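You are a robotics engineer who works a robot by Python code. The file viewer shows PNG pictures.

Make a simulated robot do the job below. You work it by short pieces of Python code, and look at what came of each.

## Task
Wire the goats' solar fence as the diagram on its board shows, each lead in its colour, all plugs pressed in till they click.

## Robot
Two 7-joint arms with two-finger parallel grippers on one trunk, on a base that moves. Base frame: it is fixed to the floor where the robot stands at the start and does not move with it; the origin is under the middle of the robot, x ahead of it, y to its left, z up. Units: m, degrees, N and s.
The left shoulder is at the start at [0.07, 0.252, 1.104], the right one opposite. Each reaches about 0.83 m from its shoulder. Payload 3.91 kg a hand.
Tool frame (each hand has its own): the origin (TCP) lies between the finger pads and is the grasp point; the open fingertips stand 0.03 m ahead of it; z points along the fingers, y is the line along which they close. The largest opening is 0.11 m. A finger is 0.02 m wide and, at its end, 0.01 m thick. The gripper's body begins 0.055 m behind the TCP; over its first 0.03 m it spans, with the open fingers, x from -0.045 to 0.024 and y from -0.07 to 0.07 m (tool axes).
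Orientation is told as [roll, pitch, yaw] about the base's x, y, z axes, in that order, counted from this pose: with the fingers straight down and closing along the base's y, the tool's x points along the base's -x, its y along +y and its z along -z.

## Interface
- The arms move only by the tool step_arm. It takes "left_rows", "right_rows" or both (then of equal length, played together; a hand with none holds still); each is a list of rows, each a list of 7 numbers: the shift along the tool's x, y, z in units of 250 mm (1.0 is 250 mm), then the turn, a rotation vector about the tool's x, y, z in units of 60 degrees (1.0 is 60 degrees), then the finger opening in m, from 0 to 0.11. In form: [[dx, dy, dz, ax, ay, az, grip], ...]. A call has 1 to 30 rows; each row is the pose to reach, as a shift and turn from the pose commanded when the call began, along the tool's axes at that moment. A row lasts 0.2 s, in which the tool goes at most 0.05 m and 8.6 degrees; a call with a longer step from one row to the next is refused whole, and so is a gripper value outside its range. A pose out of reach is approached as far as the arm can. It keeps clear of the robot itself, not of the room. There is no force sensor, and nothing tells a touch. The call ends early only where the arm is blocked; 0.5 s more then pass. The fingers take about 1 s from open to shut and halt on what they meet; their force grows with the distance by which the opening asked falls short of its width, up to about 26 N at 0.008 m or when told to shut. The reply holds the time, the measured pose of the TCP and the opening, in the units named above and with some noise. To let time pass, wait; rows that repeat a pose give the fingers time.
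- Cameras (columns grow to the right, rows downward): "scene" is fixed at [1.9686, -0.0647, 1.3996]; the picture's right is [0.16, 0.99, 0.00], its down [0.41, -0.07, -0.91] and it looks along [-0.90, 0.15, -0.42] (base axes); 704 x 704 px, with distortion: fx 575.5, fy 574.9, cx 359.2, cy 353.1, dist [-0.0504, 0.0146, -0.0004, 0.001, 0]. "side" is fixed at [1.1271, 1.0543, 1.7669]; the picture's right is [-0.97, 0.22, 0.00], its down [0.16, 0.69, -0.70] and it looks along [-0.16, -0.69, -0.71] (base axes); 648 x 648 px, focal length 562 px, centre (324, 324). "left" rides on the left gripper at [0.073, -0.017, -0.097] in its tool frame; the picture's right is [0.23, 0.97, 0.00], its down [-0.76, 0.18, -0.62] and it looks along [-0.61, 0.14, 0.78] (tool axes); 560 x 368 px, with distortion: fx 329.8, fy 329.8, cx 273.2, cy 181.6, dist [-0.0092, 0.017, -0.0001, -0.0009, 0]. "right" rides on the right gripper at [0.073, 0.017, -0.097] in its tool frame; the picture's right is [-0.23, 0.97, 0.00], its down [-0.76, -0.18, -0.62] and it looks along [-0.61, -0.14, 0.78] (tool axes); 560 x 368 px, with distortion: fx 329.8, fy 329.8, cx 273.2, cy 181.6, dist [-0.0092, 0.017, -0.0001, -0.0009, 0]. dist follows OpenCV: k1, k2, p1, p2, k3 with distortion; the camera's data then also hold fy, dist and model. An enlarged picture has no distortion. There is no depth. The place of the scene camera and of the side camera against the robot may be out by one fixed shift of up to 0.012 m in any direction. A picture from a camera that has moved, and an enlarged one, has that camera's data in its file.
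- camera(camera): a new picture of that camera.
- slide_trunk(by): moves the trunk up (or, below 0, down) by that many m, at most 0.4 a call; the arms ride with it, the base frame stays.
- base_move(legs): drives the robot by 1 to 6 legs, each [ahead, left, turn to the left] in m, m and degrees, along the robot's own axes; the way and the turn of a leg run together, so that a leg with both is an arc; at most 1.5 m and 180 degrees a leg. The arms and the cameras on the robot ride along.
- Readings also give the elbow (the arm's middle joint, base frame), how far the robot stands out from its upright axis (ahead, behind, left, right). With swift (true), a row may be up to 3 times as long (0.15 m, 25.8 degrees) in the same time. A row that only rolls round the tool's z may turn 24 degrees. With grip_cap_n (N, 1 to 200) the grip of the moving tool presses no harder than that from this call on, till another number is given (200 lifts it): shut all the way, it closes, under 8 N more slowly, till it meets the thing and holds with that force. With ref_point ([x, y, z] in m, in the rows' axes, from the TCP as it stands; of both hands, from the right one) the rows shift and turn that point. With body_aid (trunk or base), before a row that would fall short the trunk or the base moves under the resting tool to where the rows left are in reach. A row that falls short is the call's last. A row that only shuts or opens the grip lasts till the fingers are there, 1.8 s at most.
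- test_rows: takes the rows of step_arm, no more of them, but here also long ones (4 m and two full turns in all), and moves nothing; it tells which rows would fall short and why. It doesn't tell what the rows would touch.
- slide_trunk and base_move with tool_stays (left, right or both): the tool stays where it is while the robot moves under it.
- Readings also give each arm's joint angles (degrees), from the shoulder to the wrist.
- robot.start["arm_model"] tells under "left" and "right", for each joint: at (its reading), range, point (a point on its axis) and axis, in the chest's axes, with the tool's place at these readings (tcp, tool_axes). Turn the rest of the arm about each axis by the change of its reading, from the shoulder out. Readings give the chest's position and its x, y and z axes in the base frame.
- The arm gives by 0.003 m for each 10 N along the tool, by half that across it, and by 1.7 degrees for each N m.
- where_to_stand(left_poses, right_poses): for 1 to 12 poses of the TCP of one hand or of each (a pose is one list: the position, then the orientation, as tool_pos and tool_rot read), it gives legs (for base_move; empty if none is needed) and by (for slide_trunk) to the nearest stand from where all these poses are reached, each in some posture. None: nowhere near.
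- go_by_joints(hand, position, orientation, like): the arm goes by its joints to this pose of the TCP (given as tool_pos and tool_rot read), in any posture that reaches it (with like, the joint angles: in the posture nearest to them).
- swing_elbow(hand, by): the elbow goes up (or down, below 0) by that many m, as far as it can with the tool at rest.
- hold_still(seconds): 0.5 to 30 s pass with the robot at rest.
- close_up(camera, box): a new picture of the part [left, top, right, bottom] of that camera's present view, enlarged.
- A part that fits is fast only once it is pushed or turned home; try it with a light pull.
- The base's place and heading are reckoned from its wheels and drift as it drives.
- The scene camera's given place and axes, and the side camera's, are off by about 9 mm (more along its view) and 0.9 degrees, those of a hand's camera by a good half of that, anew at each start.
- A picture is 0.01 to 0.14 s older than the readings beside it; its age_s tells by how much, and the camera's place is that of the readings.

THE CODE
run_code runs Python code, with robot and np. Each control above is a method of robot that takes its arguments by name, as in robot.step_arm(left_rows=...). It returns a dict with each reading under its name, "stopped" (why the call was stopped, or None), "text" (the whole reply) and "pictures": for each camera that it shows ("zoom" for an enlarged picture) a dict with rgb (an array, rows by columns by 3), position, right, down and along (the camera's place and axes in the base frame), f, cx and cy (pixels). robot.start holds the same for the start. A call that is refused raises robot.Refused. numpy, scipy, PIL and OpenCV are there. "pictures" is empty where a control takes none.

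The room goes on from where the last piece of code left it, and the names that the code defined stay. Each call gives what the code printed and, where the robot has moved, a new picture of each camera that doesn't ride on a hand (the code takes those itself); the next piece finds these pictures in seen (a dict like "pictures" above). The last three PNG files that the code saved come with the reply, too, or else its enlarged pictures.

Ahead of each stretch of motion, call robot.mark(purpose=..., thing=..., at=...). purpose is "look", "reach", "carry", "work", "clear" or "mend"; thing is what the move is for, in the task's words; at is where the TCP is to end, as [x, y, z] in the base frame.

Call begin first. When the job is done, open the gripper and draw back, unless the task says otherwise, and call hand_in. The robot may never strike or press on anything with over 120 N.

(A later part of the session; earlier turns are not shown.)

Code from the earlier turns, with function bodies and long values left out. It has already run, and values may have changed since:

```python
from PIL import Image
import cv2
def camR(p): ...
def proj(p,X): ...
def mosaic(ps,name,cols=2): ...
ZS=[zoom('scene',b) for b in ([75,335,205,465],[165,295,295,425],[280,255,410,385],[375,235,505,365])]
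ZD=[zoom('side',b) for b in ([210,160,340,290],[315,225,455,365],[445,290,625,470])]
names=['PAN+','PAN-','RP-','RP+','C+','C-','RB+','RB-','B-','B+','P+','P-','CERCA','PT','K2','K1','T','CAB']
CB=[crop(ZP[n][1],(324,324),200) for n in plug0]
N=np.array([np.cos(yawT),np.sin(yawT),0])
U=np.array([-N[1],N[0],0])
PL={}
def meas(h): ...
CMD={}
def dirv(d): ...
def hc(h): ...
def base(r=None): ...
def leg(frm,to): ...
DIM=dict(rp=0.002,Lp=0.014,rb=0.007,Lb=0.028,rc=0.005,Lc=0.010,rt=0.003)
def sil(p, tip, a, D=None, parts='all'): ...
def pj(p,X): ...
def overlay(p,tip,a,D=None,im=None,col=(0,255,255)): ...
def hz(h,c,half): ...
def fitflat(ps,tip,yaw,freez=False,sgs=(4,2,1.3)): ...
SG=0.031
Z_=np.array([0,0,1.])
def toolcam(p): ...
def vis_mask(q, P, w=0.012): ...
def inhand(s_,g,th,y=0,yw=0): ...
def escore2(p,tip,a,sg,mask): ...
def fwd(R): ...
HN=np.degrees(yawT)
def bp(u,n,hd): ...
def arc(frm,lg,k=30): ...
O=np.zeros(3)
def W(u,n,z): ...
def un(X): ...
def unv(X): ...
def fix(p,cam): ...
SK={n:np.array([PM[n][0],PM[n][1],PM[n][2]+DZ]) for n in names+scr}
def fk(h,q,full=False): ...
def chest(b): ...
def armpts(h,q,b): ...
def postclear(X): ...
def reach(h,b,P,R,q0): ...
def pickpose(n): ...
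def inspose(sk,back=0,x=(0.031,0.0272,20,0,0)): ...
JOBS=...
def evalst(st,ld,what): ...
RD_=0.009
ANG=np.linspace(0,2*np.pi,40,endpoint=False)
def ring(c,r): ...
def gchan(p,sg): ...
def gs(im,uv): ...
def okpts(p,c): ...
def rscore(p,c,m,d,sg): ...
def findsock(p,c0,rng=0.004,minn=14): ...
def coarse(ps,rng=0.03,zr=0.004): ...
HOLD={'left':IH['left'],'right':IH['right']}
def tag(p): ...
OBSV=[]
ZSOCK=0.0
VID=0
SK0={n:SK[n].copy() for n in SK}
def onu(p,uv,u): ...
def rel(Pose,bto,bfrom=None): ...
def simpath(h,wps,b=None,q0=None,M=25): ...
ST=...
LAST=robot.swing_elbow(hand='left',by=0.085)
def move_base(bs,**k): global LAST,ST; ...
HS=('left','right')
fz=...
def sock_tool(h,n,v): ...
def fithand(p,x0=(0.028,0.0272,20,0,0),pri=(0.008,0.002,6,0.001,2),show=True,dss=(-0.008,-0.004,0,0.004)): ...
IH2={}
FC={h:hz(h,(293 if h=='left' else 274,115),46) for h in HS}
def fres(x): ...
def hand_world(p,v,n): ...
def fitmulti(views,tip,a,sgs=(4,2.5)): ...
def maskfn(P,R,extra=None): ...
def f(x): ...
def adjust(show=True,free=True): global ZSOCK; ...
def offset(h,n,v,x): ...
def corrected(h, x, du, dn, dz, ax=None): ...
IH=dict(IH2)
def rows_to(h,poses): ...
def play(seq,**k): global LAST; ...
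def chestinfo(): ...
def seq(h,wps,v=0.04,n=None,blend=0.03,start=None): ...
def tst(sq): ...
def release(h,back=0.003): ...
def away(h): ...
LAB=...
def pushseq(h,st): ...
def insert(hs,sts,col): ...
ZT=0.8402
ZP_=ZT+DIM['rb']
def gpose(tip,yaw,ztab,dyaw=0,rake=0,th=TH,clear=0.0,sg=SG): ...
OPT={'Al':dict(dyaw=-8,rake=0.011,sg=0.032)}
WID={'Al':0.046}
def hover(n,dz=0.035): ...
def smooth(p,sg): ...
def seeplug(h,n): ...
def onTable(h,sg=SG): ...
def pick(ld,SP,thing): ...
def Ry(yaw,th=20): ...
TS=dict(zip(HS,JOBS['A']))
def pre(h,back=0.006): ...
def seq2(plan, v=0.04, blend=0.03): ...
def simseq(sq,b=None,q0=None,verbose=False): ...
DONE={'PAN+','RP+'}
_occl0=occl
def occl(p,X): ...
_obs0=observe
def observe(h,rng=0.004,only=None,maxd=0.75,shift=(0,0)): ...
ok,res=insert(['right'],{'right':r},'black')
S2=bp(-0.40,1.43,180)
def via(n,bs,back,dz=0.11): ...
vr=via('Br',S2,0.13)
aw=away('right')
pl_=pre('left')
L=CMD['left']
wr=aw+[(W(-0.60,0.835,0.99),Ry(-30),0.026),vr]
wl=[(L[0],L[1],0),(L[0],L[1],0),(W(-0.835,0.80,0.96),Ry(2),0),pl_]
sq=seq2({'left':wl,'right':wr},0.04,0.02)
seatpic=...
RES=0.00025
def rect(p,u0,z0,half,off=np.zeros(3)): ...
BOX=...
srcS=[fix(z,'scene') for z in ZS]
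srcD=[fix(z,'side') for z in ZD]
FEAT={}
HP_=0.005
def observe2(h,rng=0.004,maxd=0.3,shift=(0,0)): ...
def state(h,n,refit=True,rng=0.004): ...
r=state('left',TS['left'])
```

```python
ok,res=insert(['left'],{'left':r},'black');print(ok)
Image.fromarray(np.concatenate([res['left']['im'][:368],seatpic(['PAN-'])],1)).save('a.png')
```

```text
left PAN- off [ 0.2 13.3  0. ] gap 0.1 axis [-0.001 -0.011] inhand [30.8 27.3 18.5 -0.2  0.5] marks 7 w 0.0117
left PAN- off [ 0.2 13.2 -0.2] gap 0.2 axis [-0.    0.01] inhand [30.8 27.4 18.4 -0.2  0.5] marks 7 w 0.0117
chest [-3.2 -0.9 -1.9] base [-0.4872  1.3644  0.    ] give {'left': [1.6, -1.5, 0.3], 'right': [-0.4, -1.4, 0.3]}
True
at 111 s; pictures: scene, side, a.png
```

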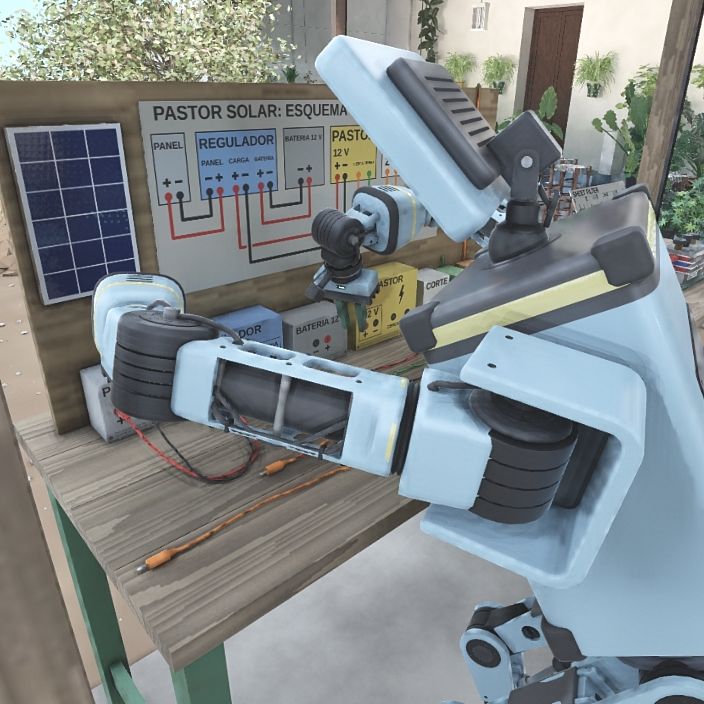

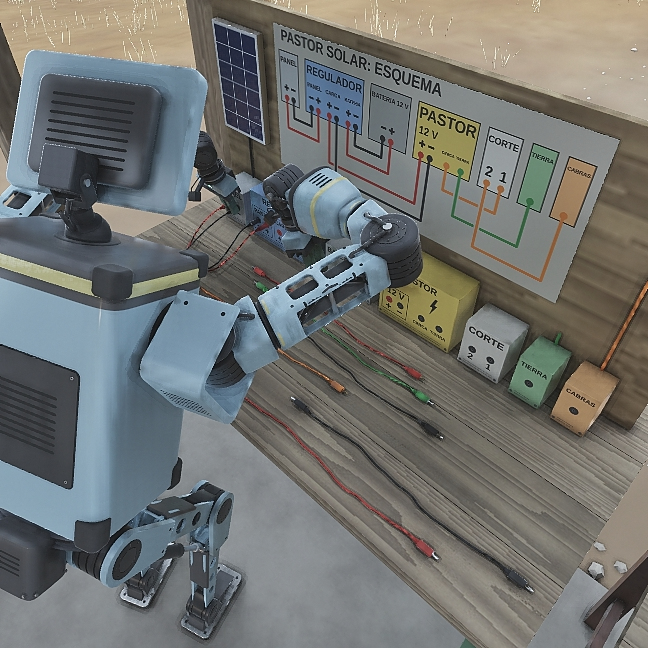

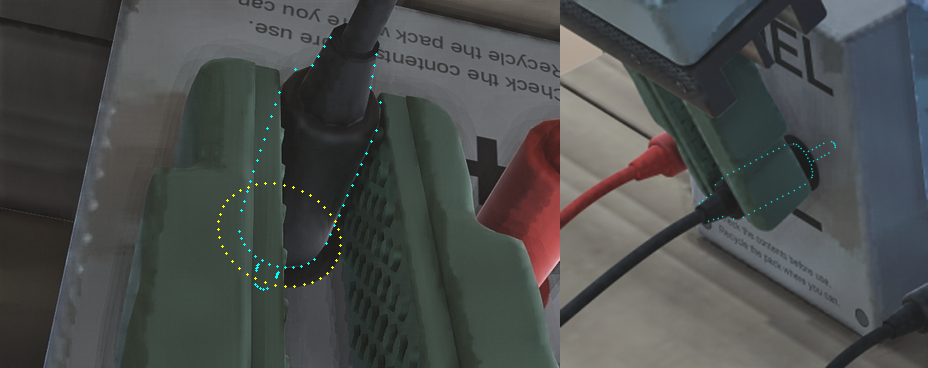

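```python
robot.mark(purpose='clear',thing='black plug in PANEL -',at=[float(c) for c in CMD['left'][0]+Z_*0.05])
release('left',0.0025);DONE.add('PAN-')
S2=bp(-0.40,1.43,180)
vl=via('Bl',S2,0.0);vl=(W(-0.865,0.87,0.985),rel((vl[0],Ry(68)),S2)[1],0.026);print(un(vl[0]))
sq={'left':seq('left',away('left')+[vl],0.04,blend=0.02)};qq=simseq(sq,verbose=True)
def basecheck(bs,q=None):
    A=arc(base(),leg(base(),bs),12);out=[]
    for h in HS:
        qh=(q or {}).get(h,LAST[h+'_joint angles']);X=[armpts(h,qh,b)[0] for b in A];T=[un(chest(b)[0]+chest(b)[1]@fk(h,qh)[0]) for b in A]
        out.append((h,'post',round(float(min(postclear(x) for x in X)),3),'min n arm',round(float(min(un(p)[1] for x in X for p in x)),3),'tcp n',round(float(min(t[1] for t in T)),3),'end',T[-1].round(3)))
    print(*out,'base n',round(float(min(un(np.r_[b[:2],0])[1] for b in A)),3),sep='\n')
basecheck(S2,qq);print(tst(sq))
```

```text
[-0.865  0.87   0.985]
left post [0.082, 0.067, 0.047, 0.045, 0.046, 0.048, 0.05, 0.053, 0.056, 0.059, 0.062, 0.065, 0.068, 0.071, 0.074, 0.075, 0.076] margin 24 4 q [ 142.   19. -116.   79.   98.  -88.  123.]
('left', 'post', 0.076, 'min n arm', 0.848, 'tcp n', 0.83, 'end', array([-0.57 ,  0.831,  0.985]))
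('right', 'post', 0.572, 'min n arm', 0.863, 'tcp n', 0.838, 'end', array([-0.144,  0.965,  0.984]))
base n
1.365
True
at 111 s; pictures: scene, side
```

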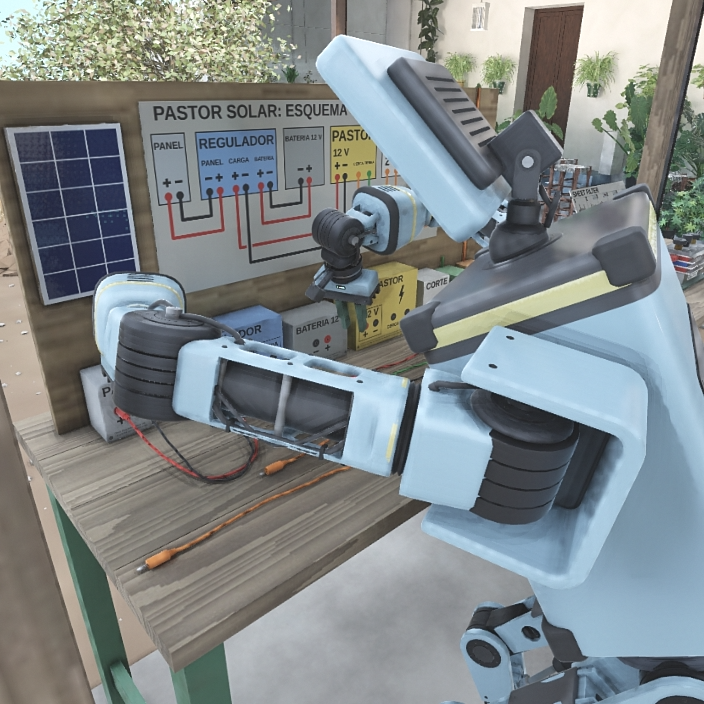

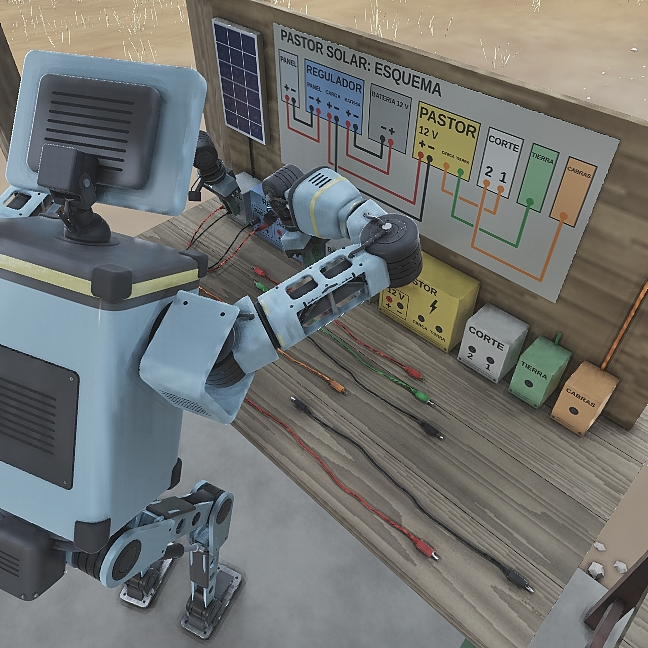

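```python
play(sq)
robot.mark(purpose='reach',thing='plugs of a red lead',at=[float(c) for c in hover('Bl')[0]])
move_base(S2)
def localize():
    k=0
    for h in HS:
        f_,full=observe2(h,0.007,0.45);k+=len(f_);print(h,len(f_),'marks',np.median([v[:2] for v in f_.values()],0) if f_ else '')
    if k>=3: adjust(True,False)
    b=base();print('base',un([b[0],b[1],0])[:2].round(3),round((b[2]-HN)%360-180,1))
localize()
def tohover(ld,pre_=None):
    plan={}
    for h in HS:
        hv_=hover(ld+h[0]);plan[h]=(pre_ or {}).get(h,[])+[(hv_[0]+Z_*0.035,hv_[1],hv_[2]),hv_]
    sq=seq2(plan,0.04,0.025);simseq(sq)
    if not tst(sq): return None
    play(sq);SP={h:seeplug(h,ld+h[0]) for h in HS};return SP
SP=tohover('B')
if SP: mosaic([SP[h]['im'] for h in HS]+[SP[h]['full'] for h in HS],'a.png')
```

```text
base [-0.4003  1.4353] 0.5 None chest axes: [[-0.6957, -0.5246, -0.4906], [0.6019, -0.7985, 0.0003], [-0.3919, -0.2952, 0.8714]]
left 35 marks [-2.2 -0.2]
right 5 marks [-3.2  0.6]
 rms 0.20 max 0.5 view err [0.1 0.3 0.2 1.3 0.8 1.3]
base [-0.4    1.436] 0.4
left post 0.266 margin 26 6 q [ 135.   20. -120.   75.   99.  -86.  141.]
right post 0.808 margin 14 6 q [ 129.   29. -108.   77.  -93.   93.  -44.]
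arms apart 0.318
left Bl vs map [-0.6  2.3  0. ] yaw -0.4 free z -1.1 score 4.51 4.53
right Br vs map [-2.9  3.   0. ] yaw -0.1 free z -1.8 score 4.39 4.44
at 119 s; pictures: scene, side, a.png
```

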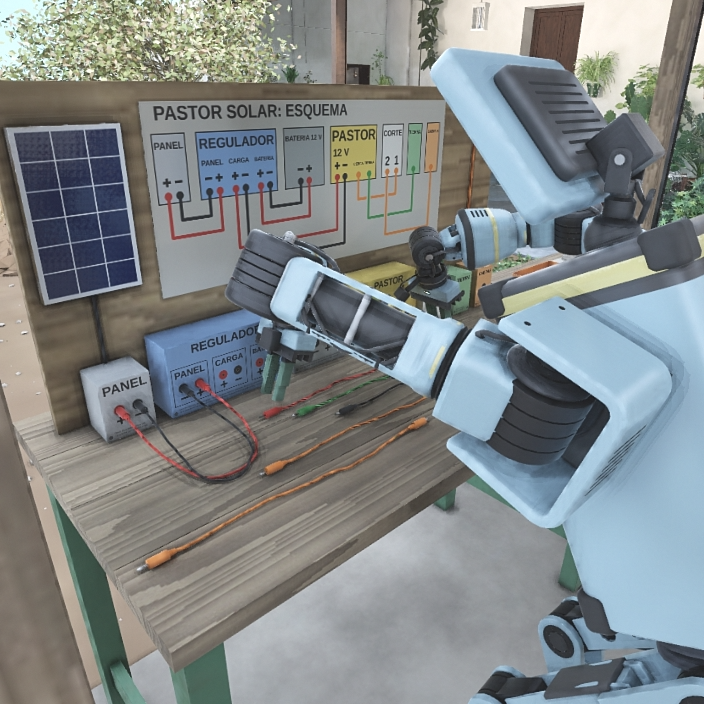

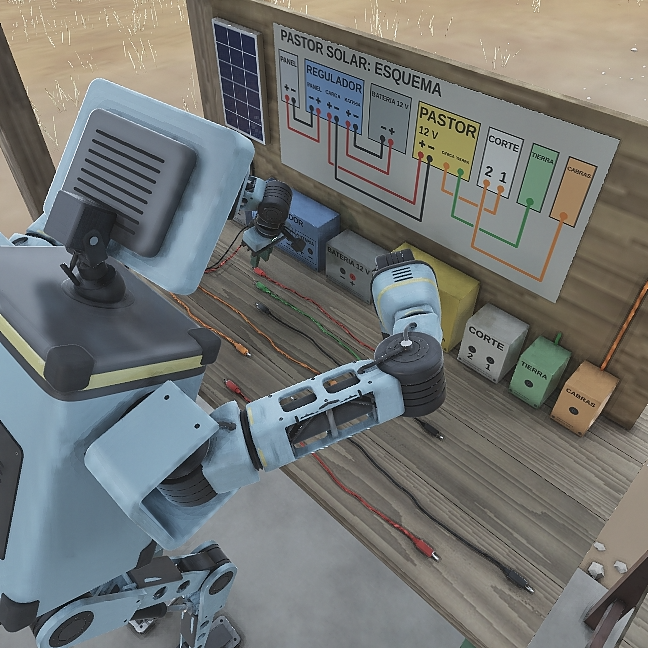

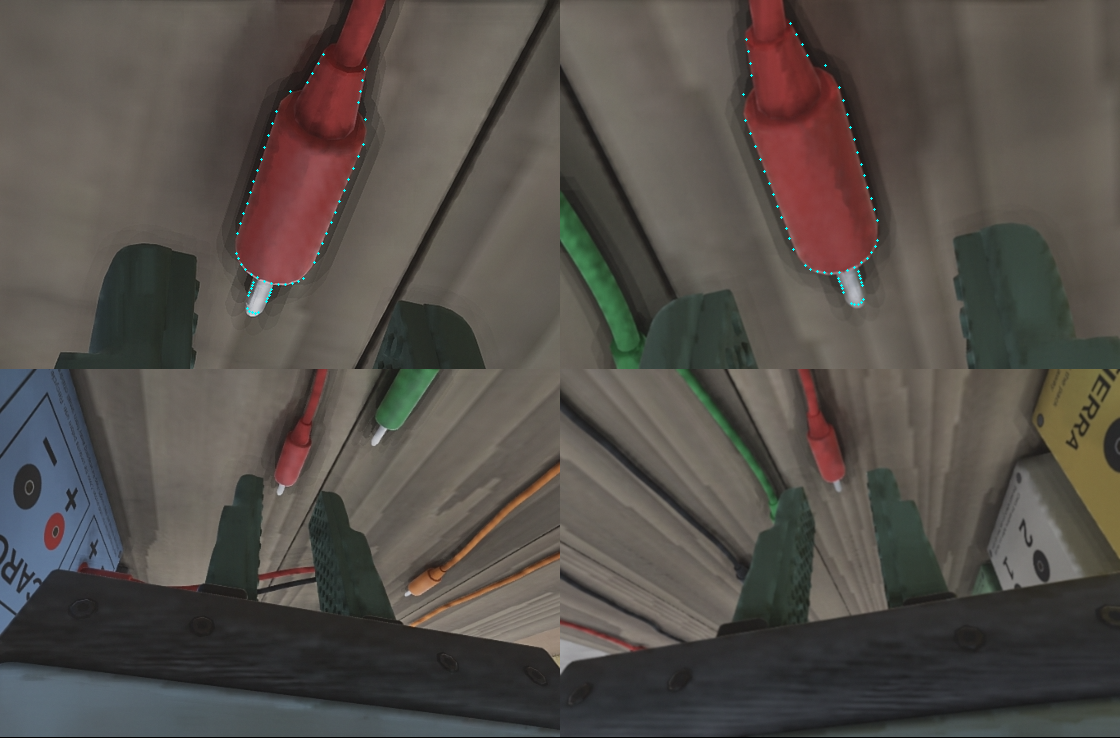

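```python
for n in('Br','Dr','Cl','El'): OPT[n]=dict(th=23,sg=0.032)
def relocalize():
    v0=VID;k=0
    for h in HS: k+=len(observe2(h,0.007,0.45)[0])
    if k>=6: OBSV[:]=[o for o in OBSV if not(o['st']==ST and o['v']<=v0)];adjust(False,False)
    print('marks',k)
relocalize()
def pick(ld,SP,thing):
    sq={};zt={}
    for h in HS:
        n=ld+h[0];P,R=gpose(SP[h]['t'],SP[h]['y'],ZT,**OPT.get(n,{}));Pm,Rm=SP[h]['p']['tool'];dP=CMD[h][0]-Pm;dP[2]=dP[2]*0.6-0.0006;zt[h]=P[2]
        w=WID.get(n,0.026);sq[h]=seq(h,[(P+dP+Z_*0.016,R,w),(P+dP,R,w)],n=4,blend=0.004)
    robot.mark(purpose='reach',thing=thing,at=[float(c) for c in sq['left'][-1][0]])
    play(sq)
    dz={h:round(float((0.6*meas(h)[0][2]+0.4*LAST[h+'_tool_pos'][2]-zt[h])*1e3),1) for h in HS};print('height error',dz)
    if max(dz.values())>3.2: return None
    play({h:[(CMD[h][0]-Z_*np.clip(dz[h]-0.3,0,2)*0.7e-3,CMD[h][1],w) for w in[0.017,0.0,0.0]] for h in HS})
    return [onTable(h,OPT.get(ld+h[0],{}).get('sg',SG)) for h in HS]
def yawof(R): f=unv(fwd(R));return np.degrees(np.arctan2(-f[0],-f[1]))
def carry_wps(ld,zc=0.965):
    out={}
    for h,sg in(('left',1),('right',-1)):
        P,R=CMD[h];p0=un(P);pr=pre(h);p1=un(pr[0]);y0=yawof(R);th=IH[h][2]
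        out[h]=[(P+Z_*0.04+U*sg*0.005,R,0),(W(p0[0]*0.45+p1[0]*0.55,max(0.835,p0[1]*0.55+0.45*0.81),zc),Ry(y0*0.5,th),0),(W(p1[0],0.812,0.952),Ry(y0*0.04,th),0),pr]
    return out
def carry(ld,col,wps=None):
    sq=seq2(wps or carry_wps(ld),0.04,0.02);simseq(sq);d=[float(np.linalg.norm(a[0]-b[0])) for a,b in zip(sq['left'],sq['right'])];print('span %.3f -> max %.3f, end %.3f'%(np.linalg.norm(CMD['left'][0]-CMD['right'][0]),max(d),d[-1]),len(d),'rows')
    if not tst(sq): return False
    robot.mark(purpose='carry',thing='%s lead to %s and %s'%(col,LAB[TS['left']],LAB[TS['right']]),at=[float(c) for c in sq['left'][-1][0]])
    play(sq);return True
def refit(h):
    p=tag(hz(h,(278,140),80));x0=IH[h].copy();x0[3]=-0.0001;x0[4]=0
    x,im=fithand(p,x0,(0.003,0.0012,2,0.00012,0.4),dss=(-0.001,0.001));IH[h]=x;HOLD[h]=x;return im
def seatok(): return all(0.0265<IH[h][0]<0.036 and IH[h][1]<0.0296 and 0.0105<LAST[h+'_grip_width']<0.0132 for h in HS)
TS=dict(zip(HS,JOBS['B']))
ims=pick('B',SP,'plugs of a red lead')
if ims and seatok() and carry('B','red'):
    for h in HS: refit(h)
    ST_={h:state(h,TS[h]) for h in HS};ims+=[ST_[h]['im'] for h in HS]
if ims: mosaic(ims,'a.png')
```

```text
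marks 21
height error {'left': -0.5, 'right': -0.0}
left s,g,th,y,yaw [30.  26.6 20.1 -0.4 -0.2] tip [-28.2  -0.6  36.9] score 3.98
  g from height 25.5 w 0.0114
right s,g,th,y,yaw [32.1 27.5 21.2  0.  -0.2] tip [-30.   -0.1  39.2] score 3.78
  g from height 27.3 w 0.012
left post 0.166 margin 26 3 q [ 134.   37. -115.   81.   90.  -61.   45.]
right post 0.745 margin 20 6 q [ 127.   21. -103.   78.  -99.   70. -120.]
arms apart 0.306
span 0.463 -> max 0.460, end 0.370 16 rows
left s,g,th,y,yaw [31.2 25.7 23.6 -0.1 -0.2] tip [-28.6  -0.2  38.2] score 3.38
right s,g,th,y,yaw [34.  29.1 19.9 -0.   0.5] tip [-32.    0.3  40.6] score 3.61
left C+ off [ 1.1 -4.5  0.2] gap 17.9 axis [ 0.003 -0.062] inhand [31.1 25.7 23.5 -0.  -0.3] marks 22 w 0.0112
right P+ off [-0.1  0.5  0. ] gap 12.9 axis [-0.019  0.038] inhand [34.4 29.3 19.1  0.1  1. ] marks 17 w 0.012
at 126 s; pictures: scene, side, a.png
```

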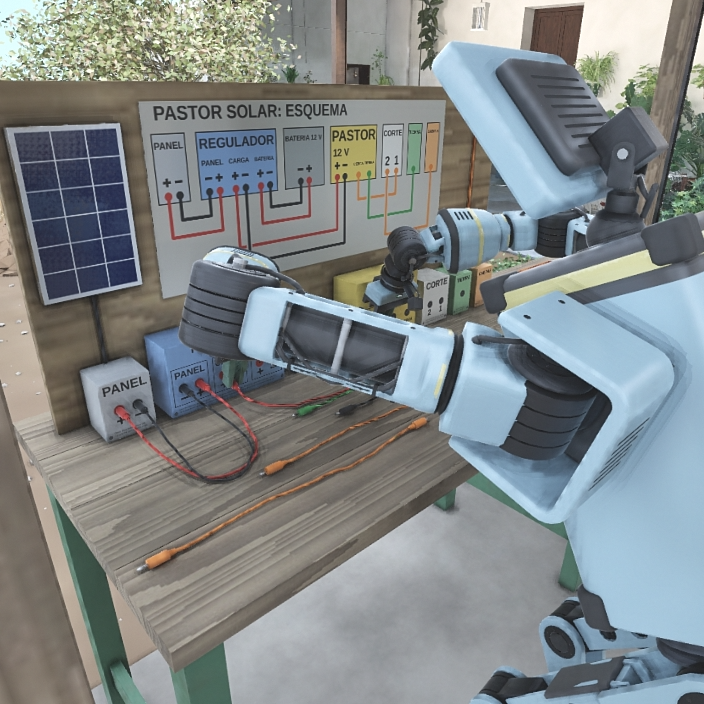

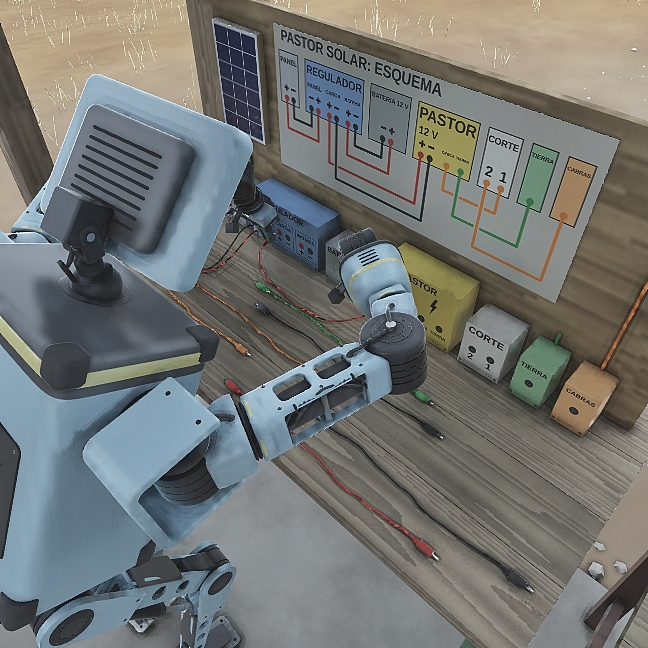

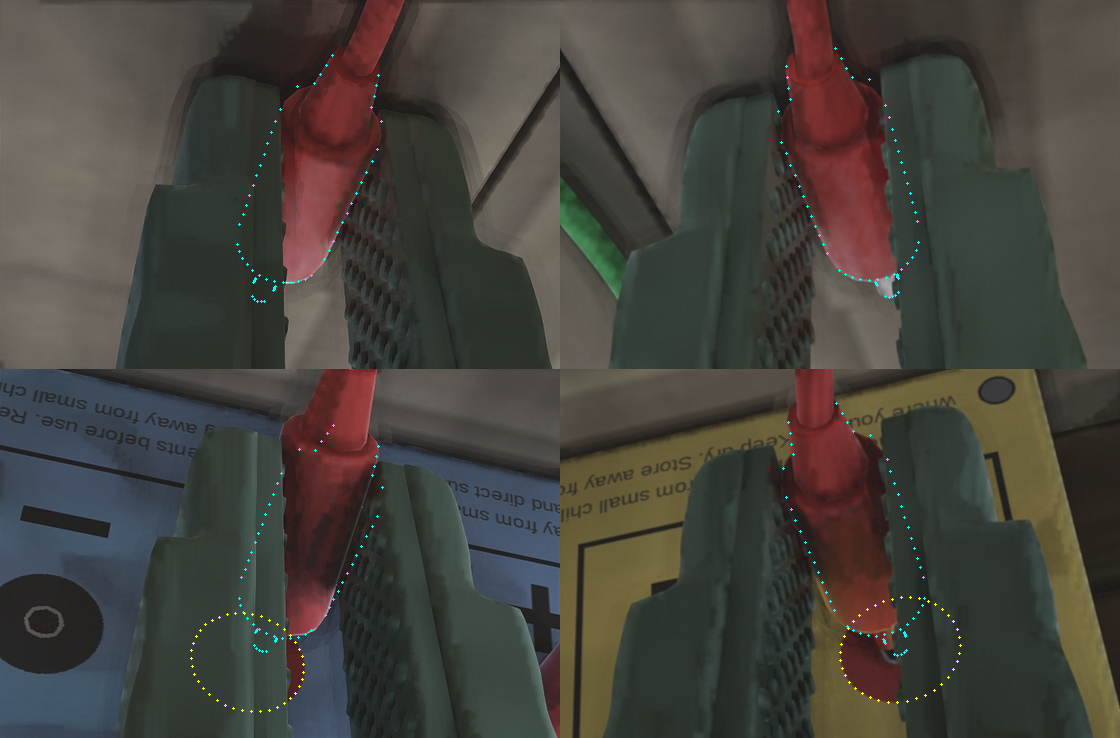

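```python
p=tag(hz('left',(285,125),80))
best=[]
for th0,s0,g0 in((0,0.028,0.030),(-8,0.028,0.031),(8,0.029,0.029)):
    x,im=fithand(p,(s0,g0,th0,-0.0001,0),(0.006,0.004,12,0.00015,0.5),dss=(-0.003,0,0.003));best.append((x,im))
a=fz('scene',W(*SK['C+'])+N*0.035,25);b=fz('side',W(*SK['C+'])+N*0.035,22)
mosaic([np.r_[best[0][1],best[1][1]],a,b],'a.png',3);chestinfo()
```

```text
left s,g,th,y,yaw [31.3 33.3 -2.3 -0.1 -0.8] tip [-31.3  -0.6  32.1] score 4.69
left s,g,th,y,yaw [31.4 33.5 -2.8 -0.1 -0.9] tip [-31.3  -0.6  32. ] score 4.73
left s,g,th,y,yaw [31.3 33.3 -2.3 -0.1 -0.8] tip [-31.3  -0.6  32.1] score 4.7
chest [-3.7 -6.9  5.1] base [-0.3999  1.4356  0.    ] give {'left': [0.4, -0.7, 0.1], 'right': [1.0, -3.0, -0.5]}
at 126 s; pictures: none, as the robot has not moved
```

View /workdir/runs/start0/a.png

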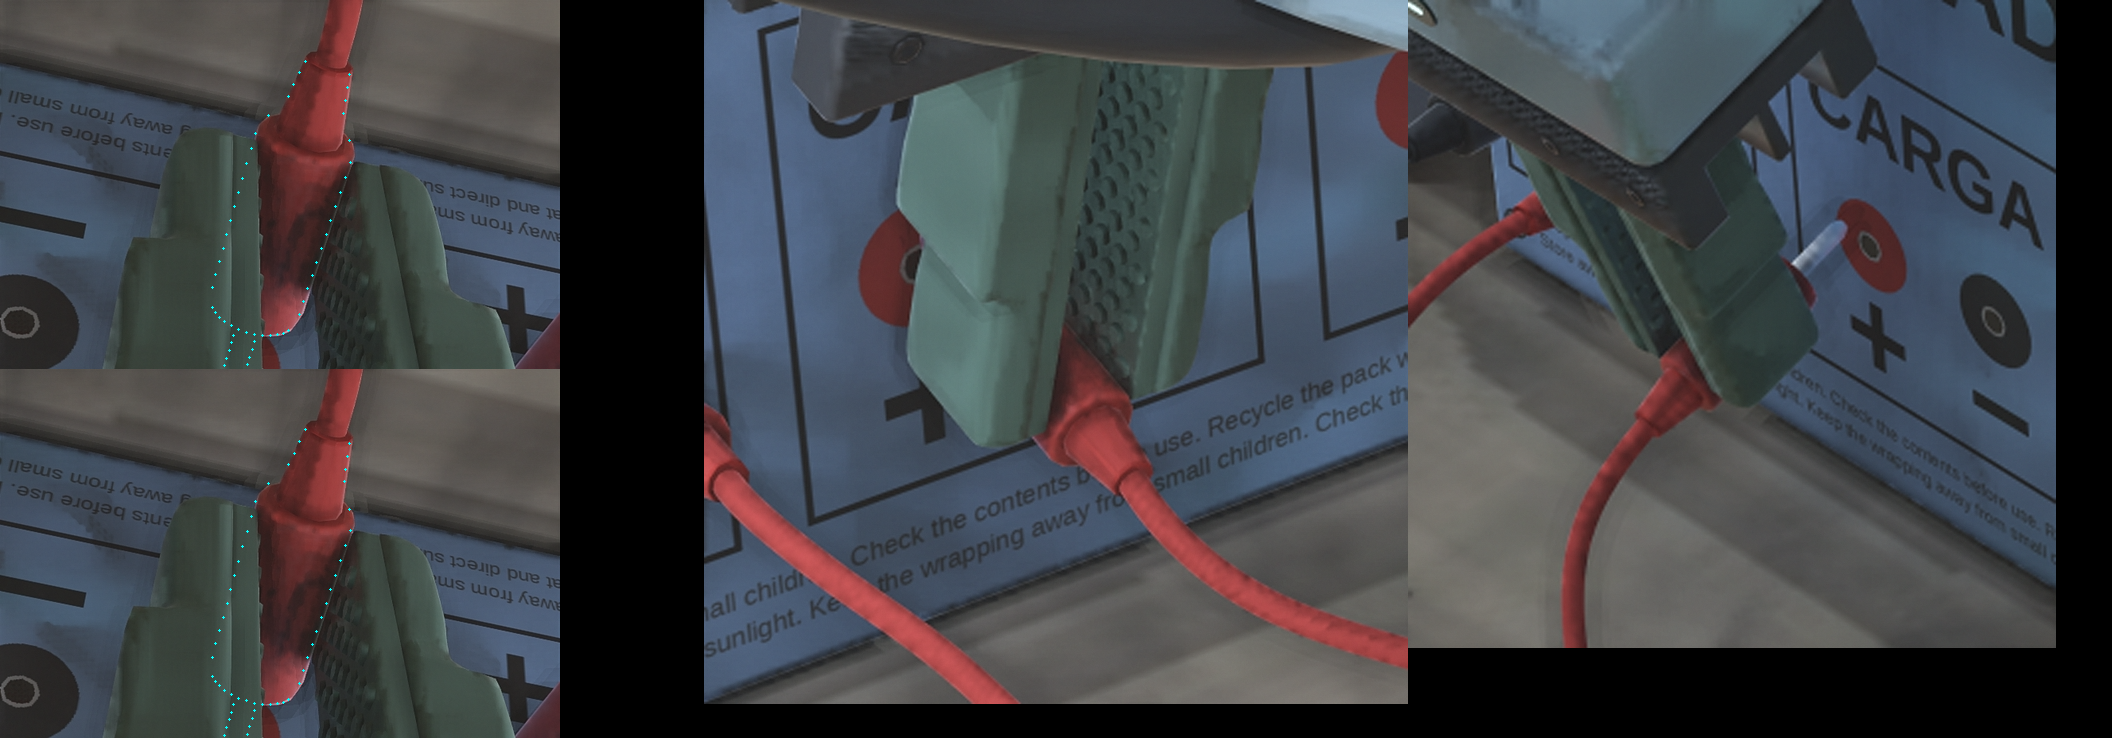

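```python
def rims(q,x,im):
    tip,a=inhand(*x);e1=np.cross(a,[0,1,0]);e1/=np.linalg.norm(e1);e2=np.cross(a,e1)
    for s_,r_,col in((DIM['Lp']+DIM['Lb'],DIM['rb']-0.0005,(255,255,0)),(DIM['Lp']+DIM['Lb']+DIM['Lc'],DIM['rt'],(255,255,255))):
        for u in pj(q,tip-a*s_+r_*(np.cos(ANG)[::2,None]*e1+np.sin(ANG)[::2,None]*e2)):cv2.circle(im,(int(round(u[0])),int(round(u[1]))),1,col,-1)
    return im
p=tag(hz('right',(280,135),68));q=toolcam(p);ims=[]
xs=[np.array([0.0321,0.0275,21.2,0,0]),IH['right']]
x,_=fithand(p,(0.032,0.0275,22,-0.0001,0),(0.006,0.004,8,0.00015,0.5),dss=(-0.002,0,0.002));xs.append(x)
for x in xs:
    ims.append(cv2.resize(rims(q,x,overlay(q,*inhand(*x)))[:,150:420],None,fx=2,fy=2,interpolation=cv2.INTER_CUBIC));print((offset('right','P+',ST_['right']['v'],x)[0]*1e3).round(1))
mosaic(ims,'a.png',3)
mosaic([cv2.resize(np.array(fz(c,W(*SK['P+'])+N*0.03,24)['rgb']),(500,500)) for c in('scene','side')],'b.png')
```

```text
right s,g,th,y,yaw [34.3 30.  19.8 -0.2  0.3] tip [-32.3   0.   41.6] score 3.91
[-0.8 -2.4 -0.4]
[-0.5  0.1  0.3]
[-0.8  0.7  1.1]
at 126 s; pictures: a.png, b.png
```

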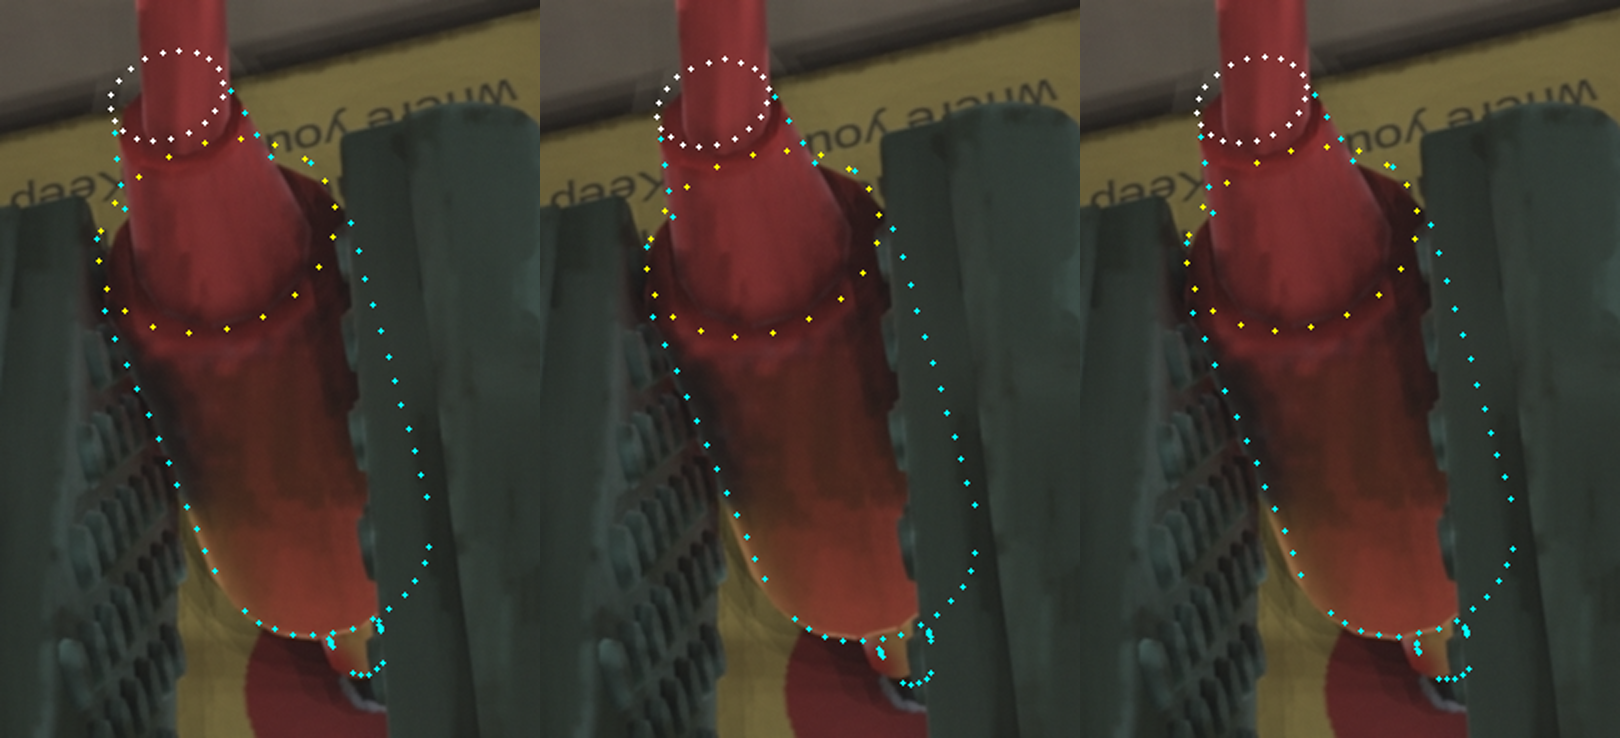

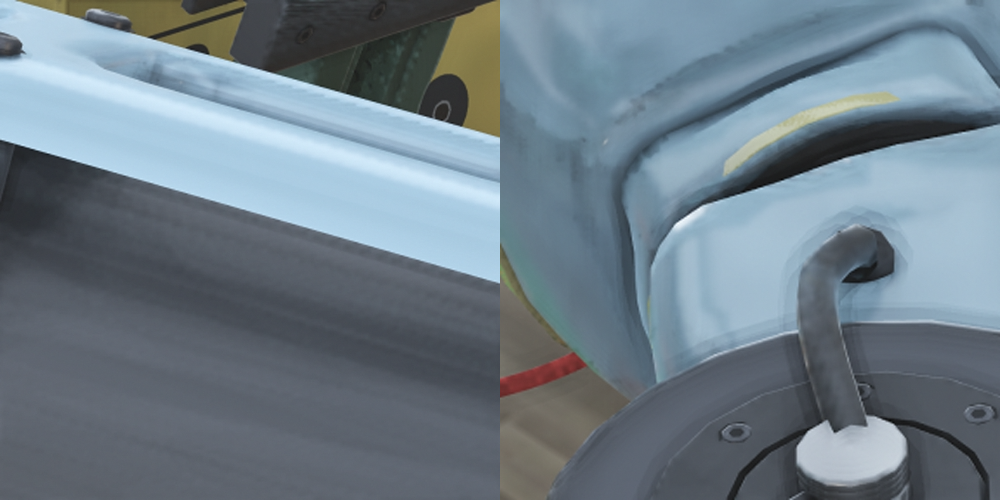

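```python
ims=[]
for h in HS:
    q_=toolcam(FC[h]);ims.append(cv2.resize(rims(q_,IH2[h],overlay(q_,*inhand(*IH2[h])))[:,130:440],None,fx=2,fy=2,interpolation=cv2.INTER_CUBIC))
pz=fz('side',W(-0.425,1.045,0.847)-U*0.03,11);tipz=W(PL['Fr'][0][0],PL['Fr'][0][1],0.8463)
ims.append(np.array(CB[13]['rgb']).repeat(2,0).repeat(2,1)[50:750,100:720])
mosaic(ims,'a.png',3);print(IH2)
```

```text
{'left': array([ 0.0266,  0.0273, 18.147 , -0.0001, -0.1053]), 'right': array([ 0.0304,  0.0275, 18.4056, -0.0001,  0.1917])}
at 126 s; pictures: a.png
```

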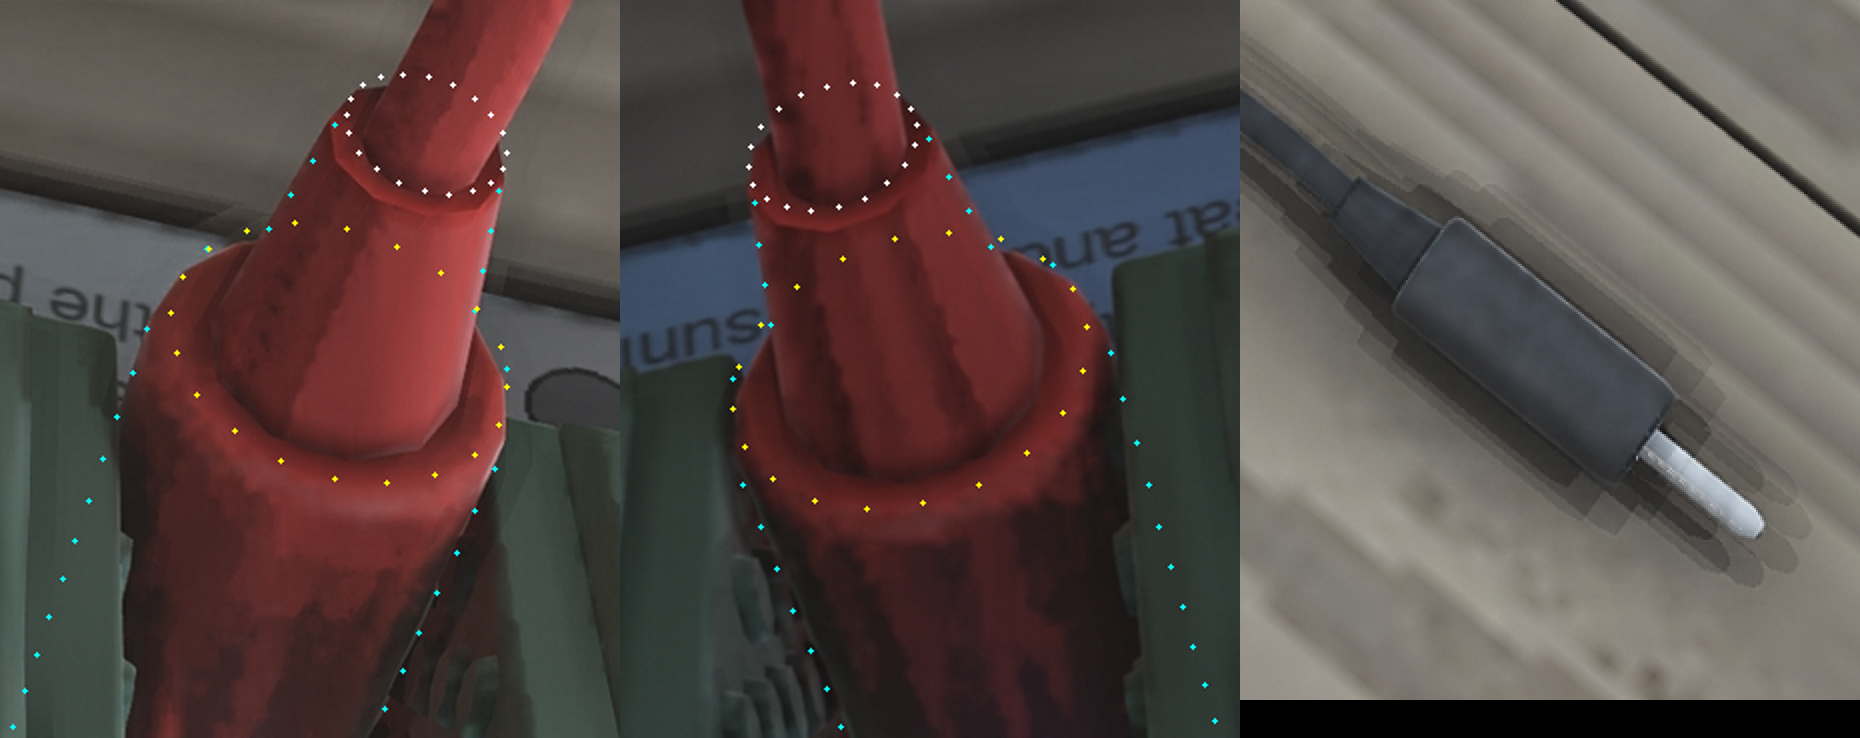

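```python
DIM.update(Lb=0.028,Lp=0.0135,Lc=0.0097,rt=0.0029,rc=0.0046)
x,im=fithand(p,(0.033,0.0282,22.5,-0.0001,0.2),(0.003,0.0003,0.5,0.00015,0.4),dss=(-0.001,0.001));IH['right']=x;HOLD['right']=x
IH['left']=best[1][0];HOLD['left']=IH['left']
def state(h,n,refit=True,rng=0.004):
    f_,full=observe2(h,rng);v=VID
    if len(f_)<2: print('too few landmarks',f_);return None
    adjust(False,False);p=tag(hz(h,(278,140),80));x=IH[h]
    if refit: x,im=fithand(p,IH[h],(0.003,0.0004,0.8,0.00015,0.4),dss=(0,),show=False)
    else: im=overlay(toolcam(p),*inhand(*x))
    Xs,P,R=sock_tool(h,n,v);q=toolcam(p);im=rims(q,x,im)
    for u in pj(q,(ring(P+R@Xs,RD_)-P)@R):cv2.circle(im,(int(round(u[0])),int(round(u[1]))),1,(255,255,0),-1)
    o_,a_=offset(h,n,v,x);print(h,n,'off',(o_*1e3).round(1),'gap %.1f'%((DIM['Lp']-o_[1])*1e3),'axis',a_[[0,2]].round(3),'inhand',(x*[1e3,1e3,1,1e3,1]).round(1),'marks',len(f_),'w',LAST[h+'_grip_width'])
    return dict(off=o_,ax=a_,x=x,im=im,v=v,gap=DIM['Lp']-o_[1],f=f_)
r=state('right','P+');r0=r
if r['off'][1]>-0.0005: r['off'][1]=-0.0005
ok,res=insert(['right'],{'right':r},'red');print(ok)
mosaic([r0['im'],res['right']['im']],'a.png')
```

```text
right s,g,th,y,yaw [33.7 28.2 21.9 -0.  -0.1] tip [-31.2  -0.1  40.7] score 3.79
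right P+ off [-1.4 -0.7  0.3] gap 14.2 axis [ 0.012 -0.001] inhand [33.5 28.2 21.3 -0.1 -0.7] marks 17 w 0.012
right P+ off [ 0.1 13.6  0.5] gap -0.1 axis [ 0.009 -0.025] inhand [33.3 28.1 22.1 -0.2 -0.7] marks 18 w 0.012
right P+ off [ 0.1 12.9 -0.3] gap 0.6 axis [0.002 0.019] inhand [33.6 28.3 20.8 -0.2 -0.5] marks 18 w 0.012
chest [-0.9 -6.4  5.6] base [-0.4     1.4351  0.    ] give {'left': [0.1, -0.6, 0.0], 'right': [1.3, -4.5, -0.2]}
True
at 129 s; pictures: scene, side, a.png
```

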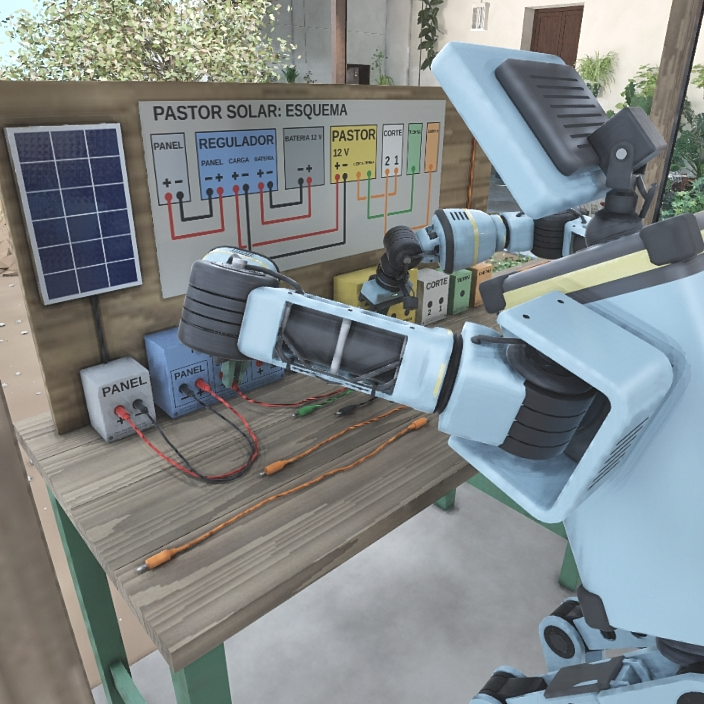

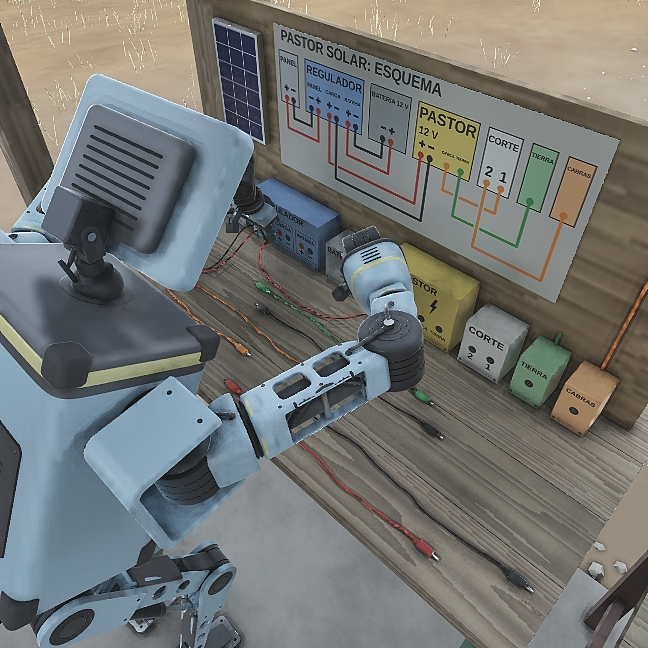

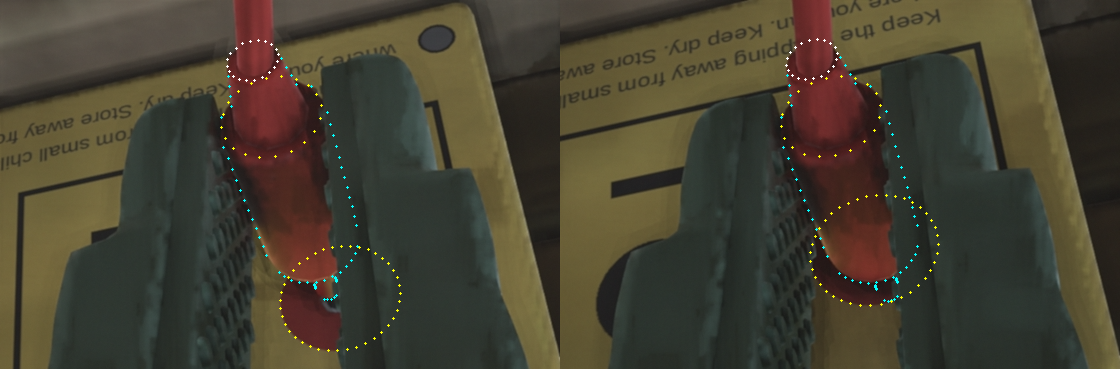

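```python
robot.mark(purpose='clear',thing='red plug in PASTOR 12 V +',at=[float(c) for c in CMD['right'][0]+Z_*0.05])
release('right',0.002);DONE.add('P+')
hv_=hover('Dr');wr=away('right')+[(hv_[0]+Z_*0.05-U*0.06-N*0.02,Ry(-70,23),0.026),hv_]
Rl=Ry(55);zt=ZT+0.0314;Pl=W(-0.648,0.826,zt+0.0105);L=CMD['left']
wl=[(L[0]+N*0.012,L[1],0),(L[0]+N*0.03,Ry(12),0),(Pl+Z_*0.02,Rl,0),(Pl,Rl,0)]
sq=seq2({'left':wl,'right':wr},0.035,0.015);simseq(sq)
if tst(sq):
    robot.mark(purpose='mend',thing='grip on the slipped red plug',at=[float(c) for c in Pl])
    play(sq);Pm,_=meas('left');print('height',(Pm[2]-Pl[2])*1e3)
    P2=Pl-Z_*(0.0105+0.7*(Pm[2]-Pl[2]))+fwd(Rl)*0.003
    play({'left':[(Pl,Rl,0.02),(Pl,Rl,0.02),(Pl*0.5+P2*0.5,Rl,0.02),(P2,Rl,0.02)]});HOLD['left']=None
    p=hz('left',(280,140),80);P,R=p['tool'];tip,a=inhand(0.031,0.027,20);best=None
    for ds in(-0.005,0,0.005):
        t,y,sc=fitflat([p],np.r_[(P+R@(tip+a*ds))[:2],ZP_],np.degrees(np.arctan2(*(R@a)[1::-1])),False,sgs=(9,5,2.5,1.5))
        if best is None or sc>best[2]:best=(t,y,sc)
    t,y,sc=best;print('height',(P[2]-zt)*1e3,'tip in tool',R.T@(t-P)*1000,R.T@dirv(y),sc)
    mosaic([overlay(p,t,dirv(y)),hc('left')],'a.png')
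```

```text
left post 0.171 margin 26 3 q [ 134.   29. -121.   85.   86.  -75.  111.]
right post 0.745 margin 19 6 q [ 132.   53. -110.  104. -100.   96.  -40.]
arms apart 0.359
height 1.028648461598447
height 0.21195624749736908 tip in tool [-29.1602   2.7167  37.3221] [-0.9367  0.081   0.3406] 4.393411159515381
at 135 s; pictures: scene, side, a.png
```

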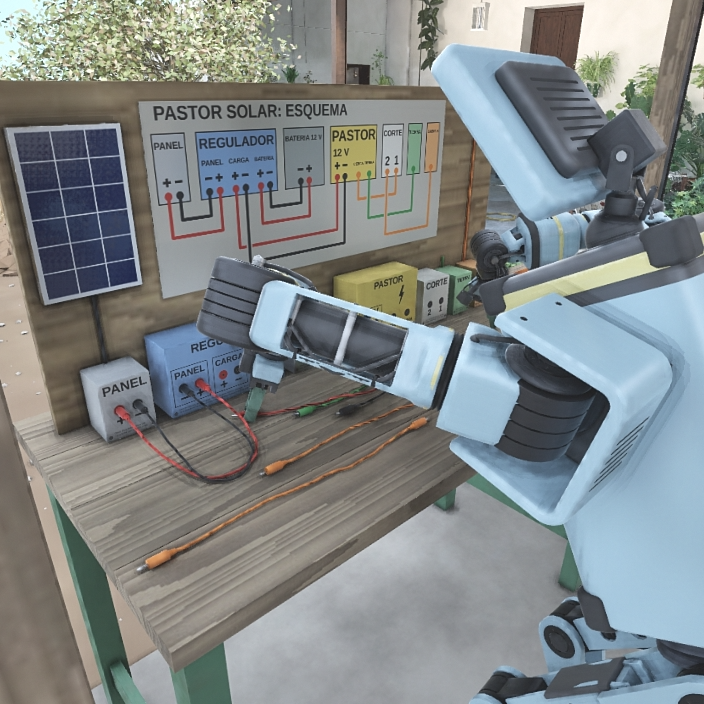

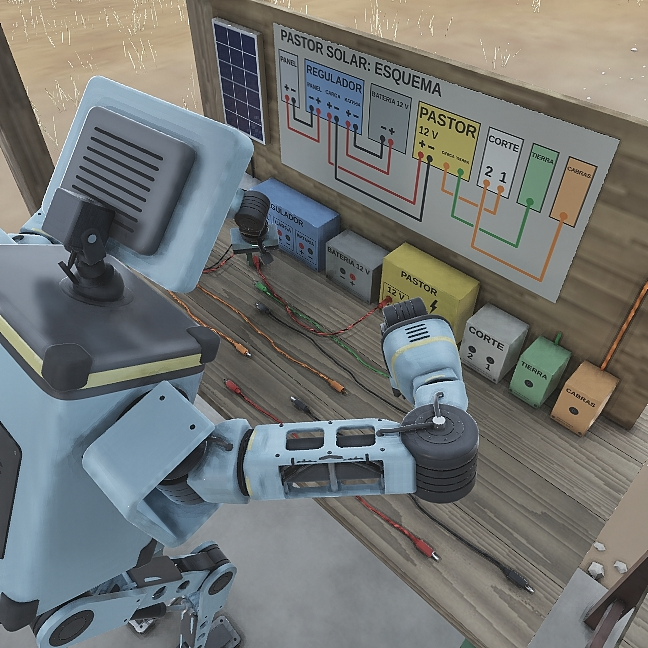

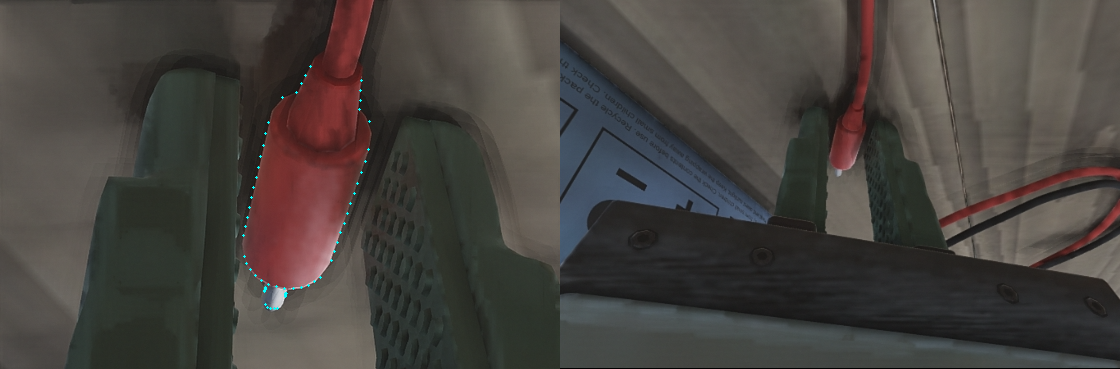

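```python
P,R=CMD['left'];P=P+fwd(R)*0.002
play({'left':[(P,R,0.018),(P,R,0.0),(P,R,0.0),(P,R,0.0)]});ims=[onTable('left',0.029)]
def pre(h,back=0.009):
    P,R=inspose(TS[h],DIM['Lp']+back,IH[h]);return (P,R,0.0)
def refit(h):
    p=tag(hz(h,(280,135),80));x0=IH[h].copy();x0[3]=-0.0001;x0[4]=0
    x,im=fithand(p,x0,(0.003,0.0009,1.2,0.00012,0.4),dss=(-0.001,0.001));sc=escore2(toolcam(p),*inhand(*x),1.5,vis_mask(toolcam(p),sil(toolcam(p),*inhand(*x))[0]))
    x2,im2=fithand(p,(x0[0],0.031,x0[2]-14,-0.0001,0),(0.006,0.004,12,0.00015,0.5),dss=(0,),show=False);sc2=escore2(toolcam(p),*inhand(*x2),1.5,vis_mask(toolcam(p),sil(toolcam(p),*inhand(*x2))[0]))
    slip=sc2>sc+0.3 and abs(x2[2]-x0[2])>5
    if slip: print('SLIPPED',x2,sc2,sc);x,im=x2,im2
    IH[h]=x;HOLD[h]=x;return not slip
if 0.0265<IH['left'][0]<0.033:
    pr=pre('left');wl=[(P+Z_*0.035,R,0),(W(-0.657,0.815,0.94),Ry(12),0),pr]
    sq={'left':seq('left',wl,0.035,blend=0.02)}
    robot.mark(purpose='carry',thing='red plug to REGULADOR CARGA +',at=[float(c) for c in pr[0]])
    play(sq);good=refit('left');r=state('left','C+');ims.append(r['im'])
mosaic(ims,'a.png')
```

```text
left s,g,th,y,yaw [30.8 27.6 19.3 -0.2 -0.9] tip [-29.1  -0.7  37.8] score 4.13
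  g from height 26.7 w 0.0115
left s,g,th,y,yaw [31.4 28.2 19.2  0.1 -0.1] tip [-29.6   0.   38.5] score 4.68
left C+ off [ 0.9 -9.1  0.6] gap 22.6 axis [0.005 0.011] inhand [31.4 28.4 18.9  0.1 -0.2] marks 21 w 0.0115
at 139 s; pictures: scene, side, a.png
```

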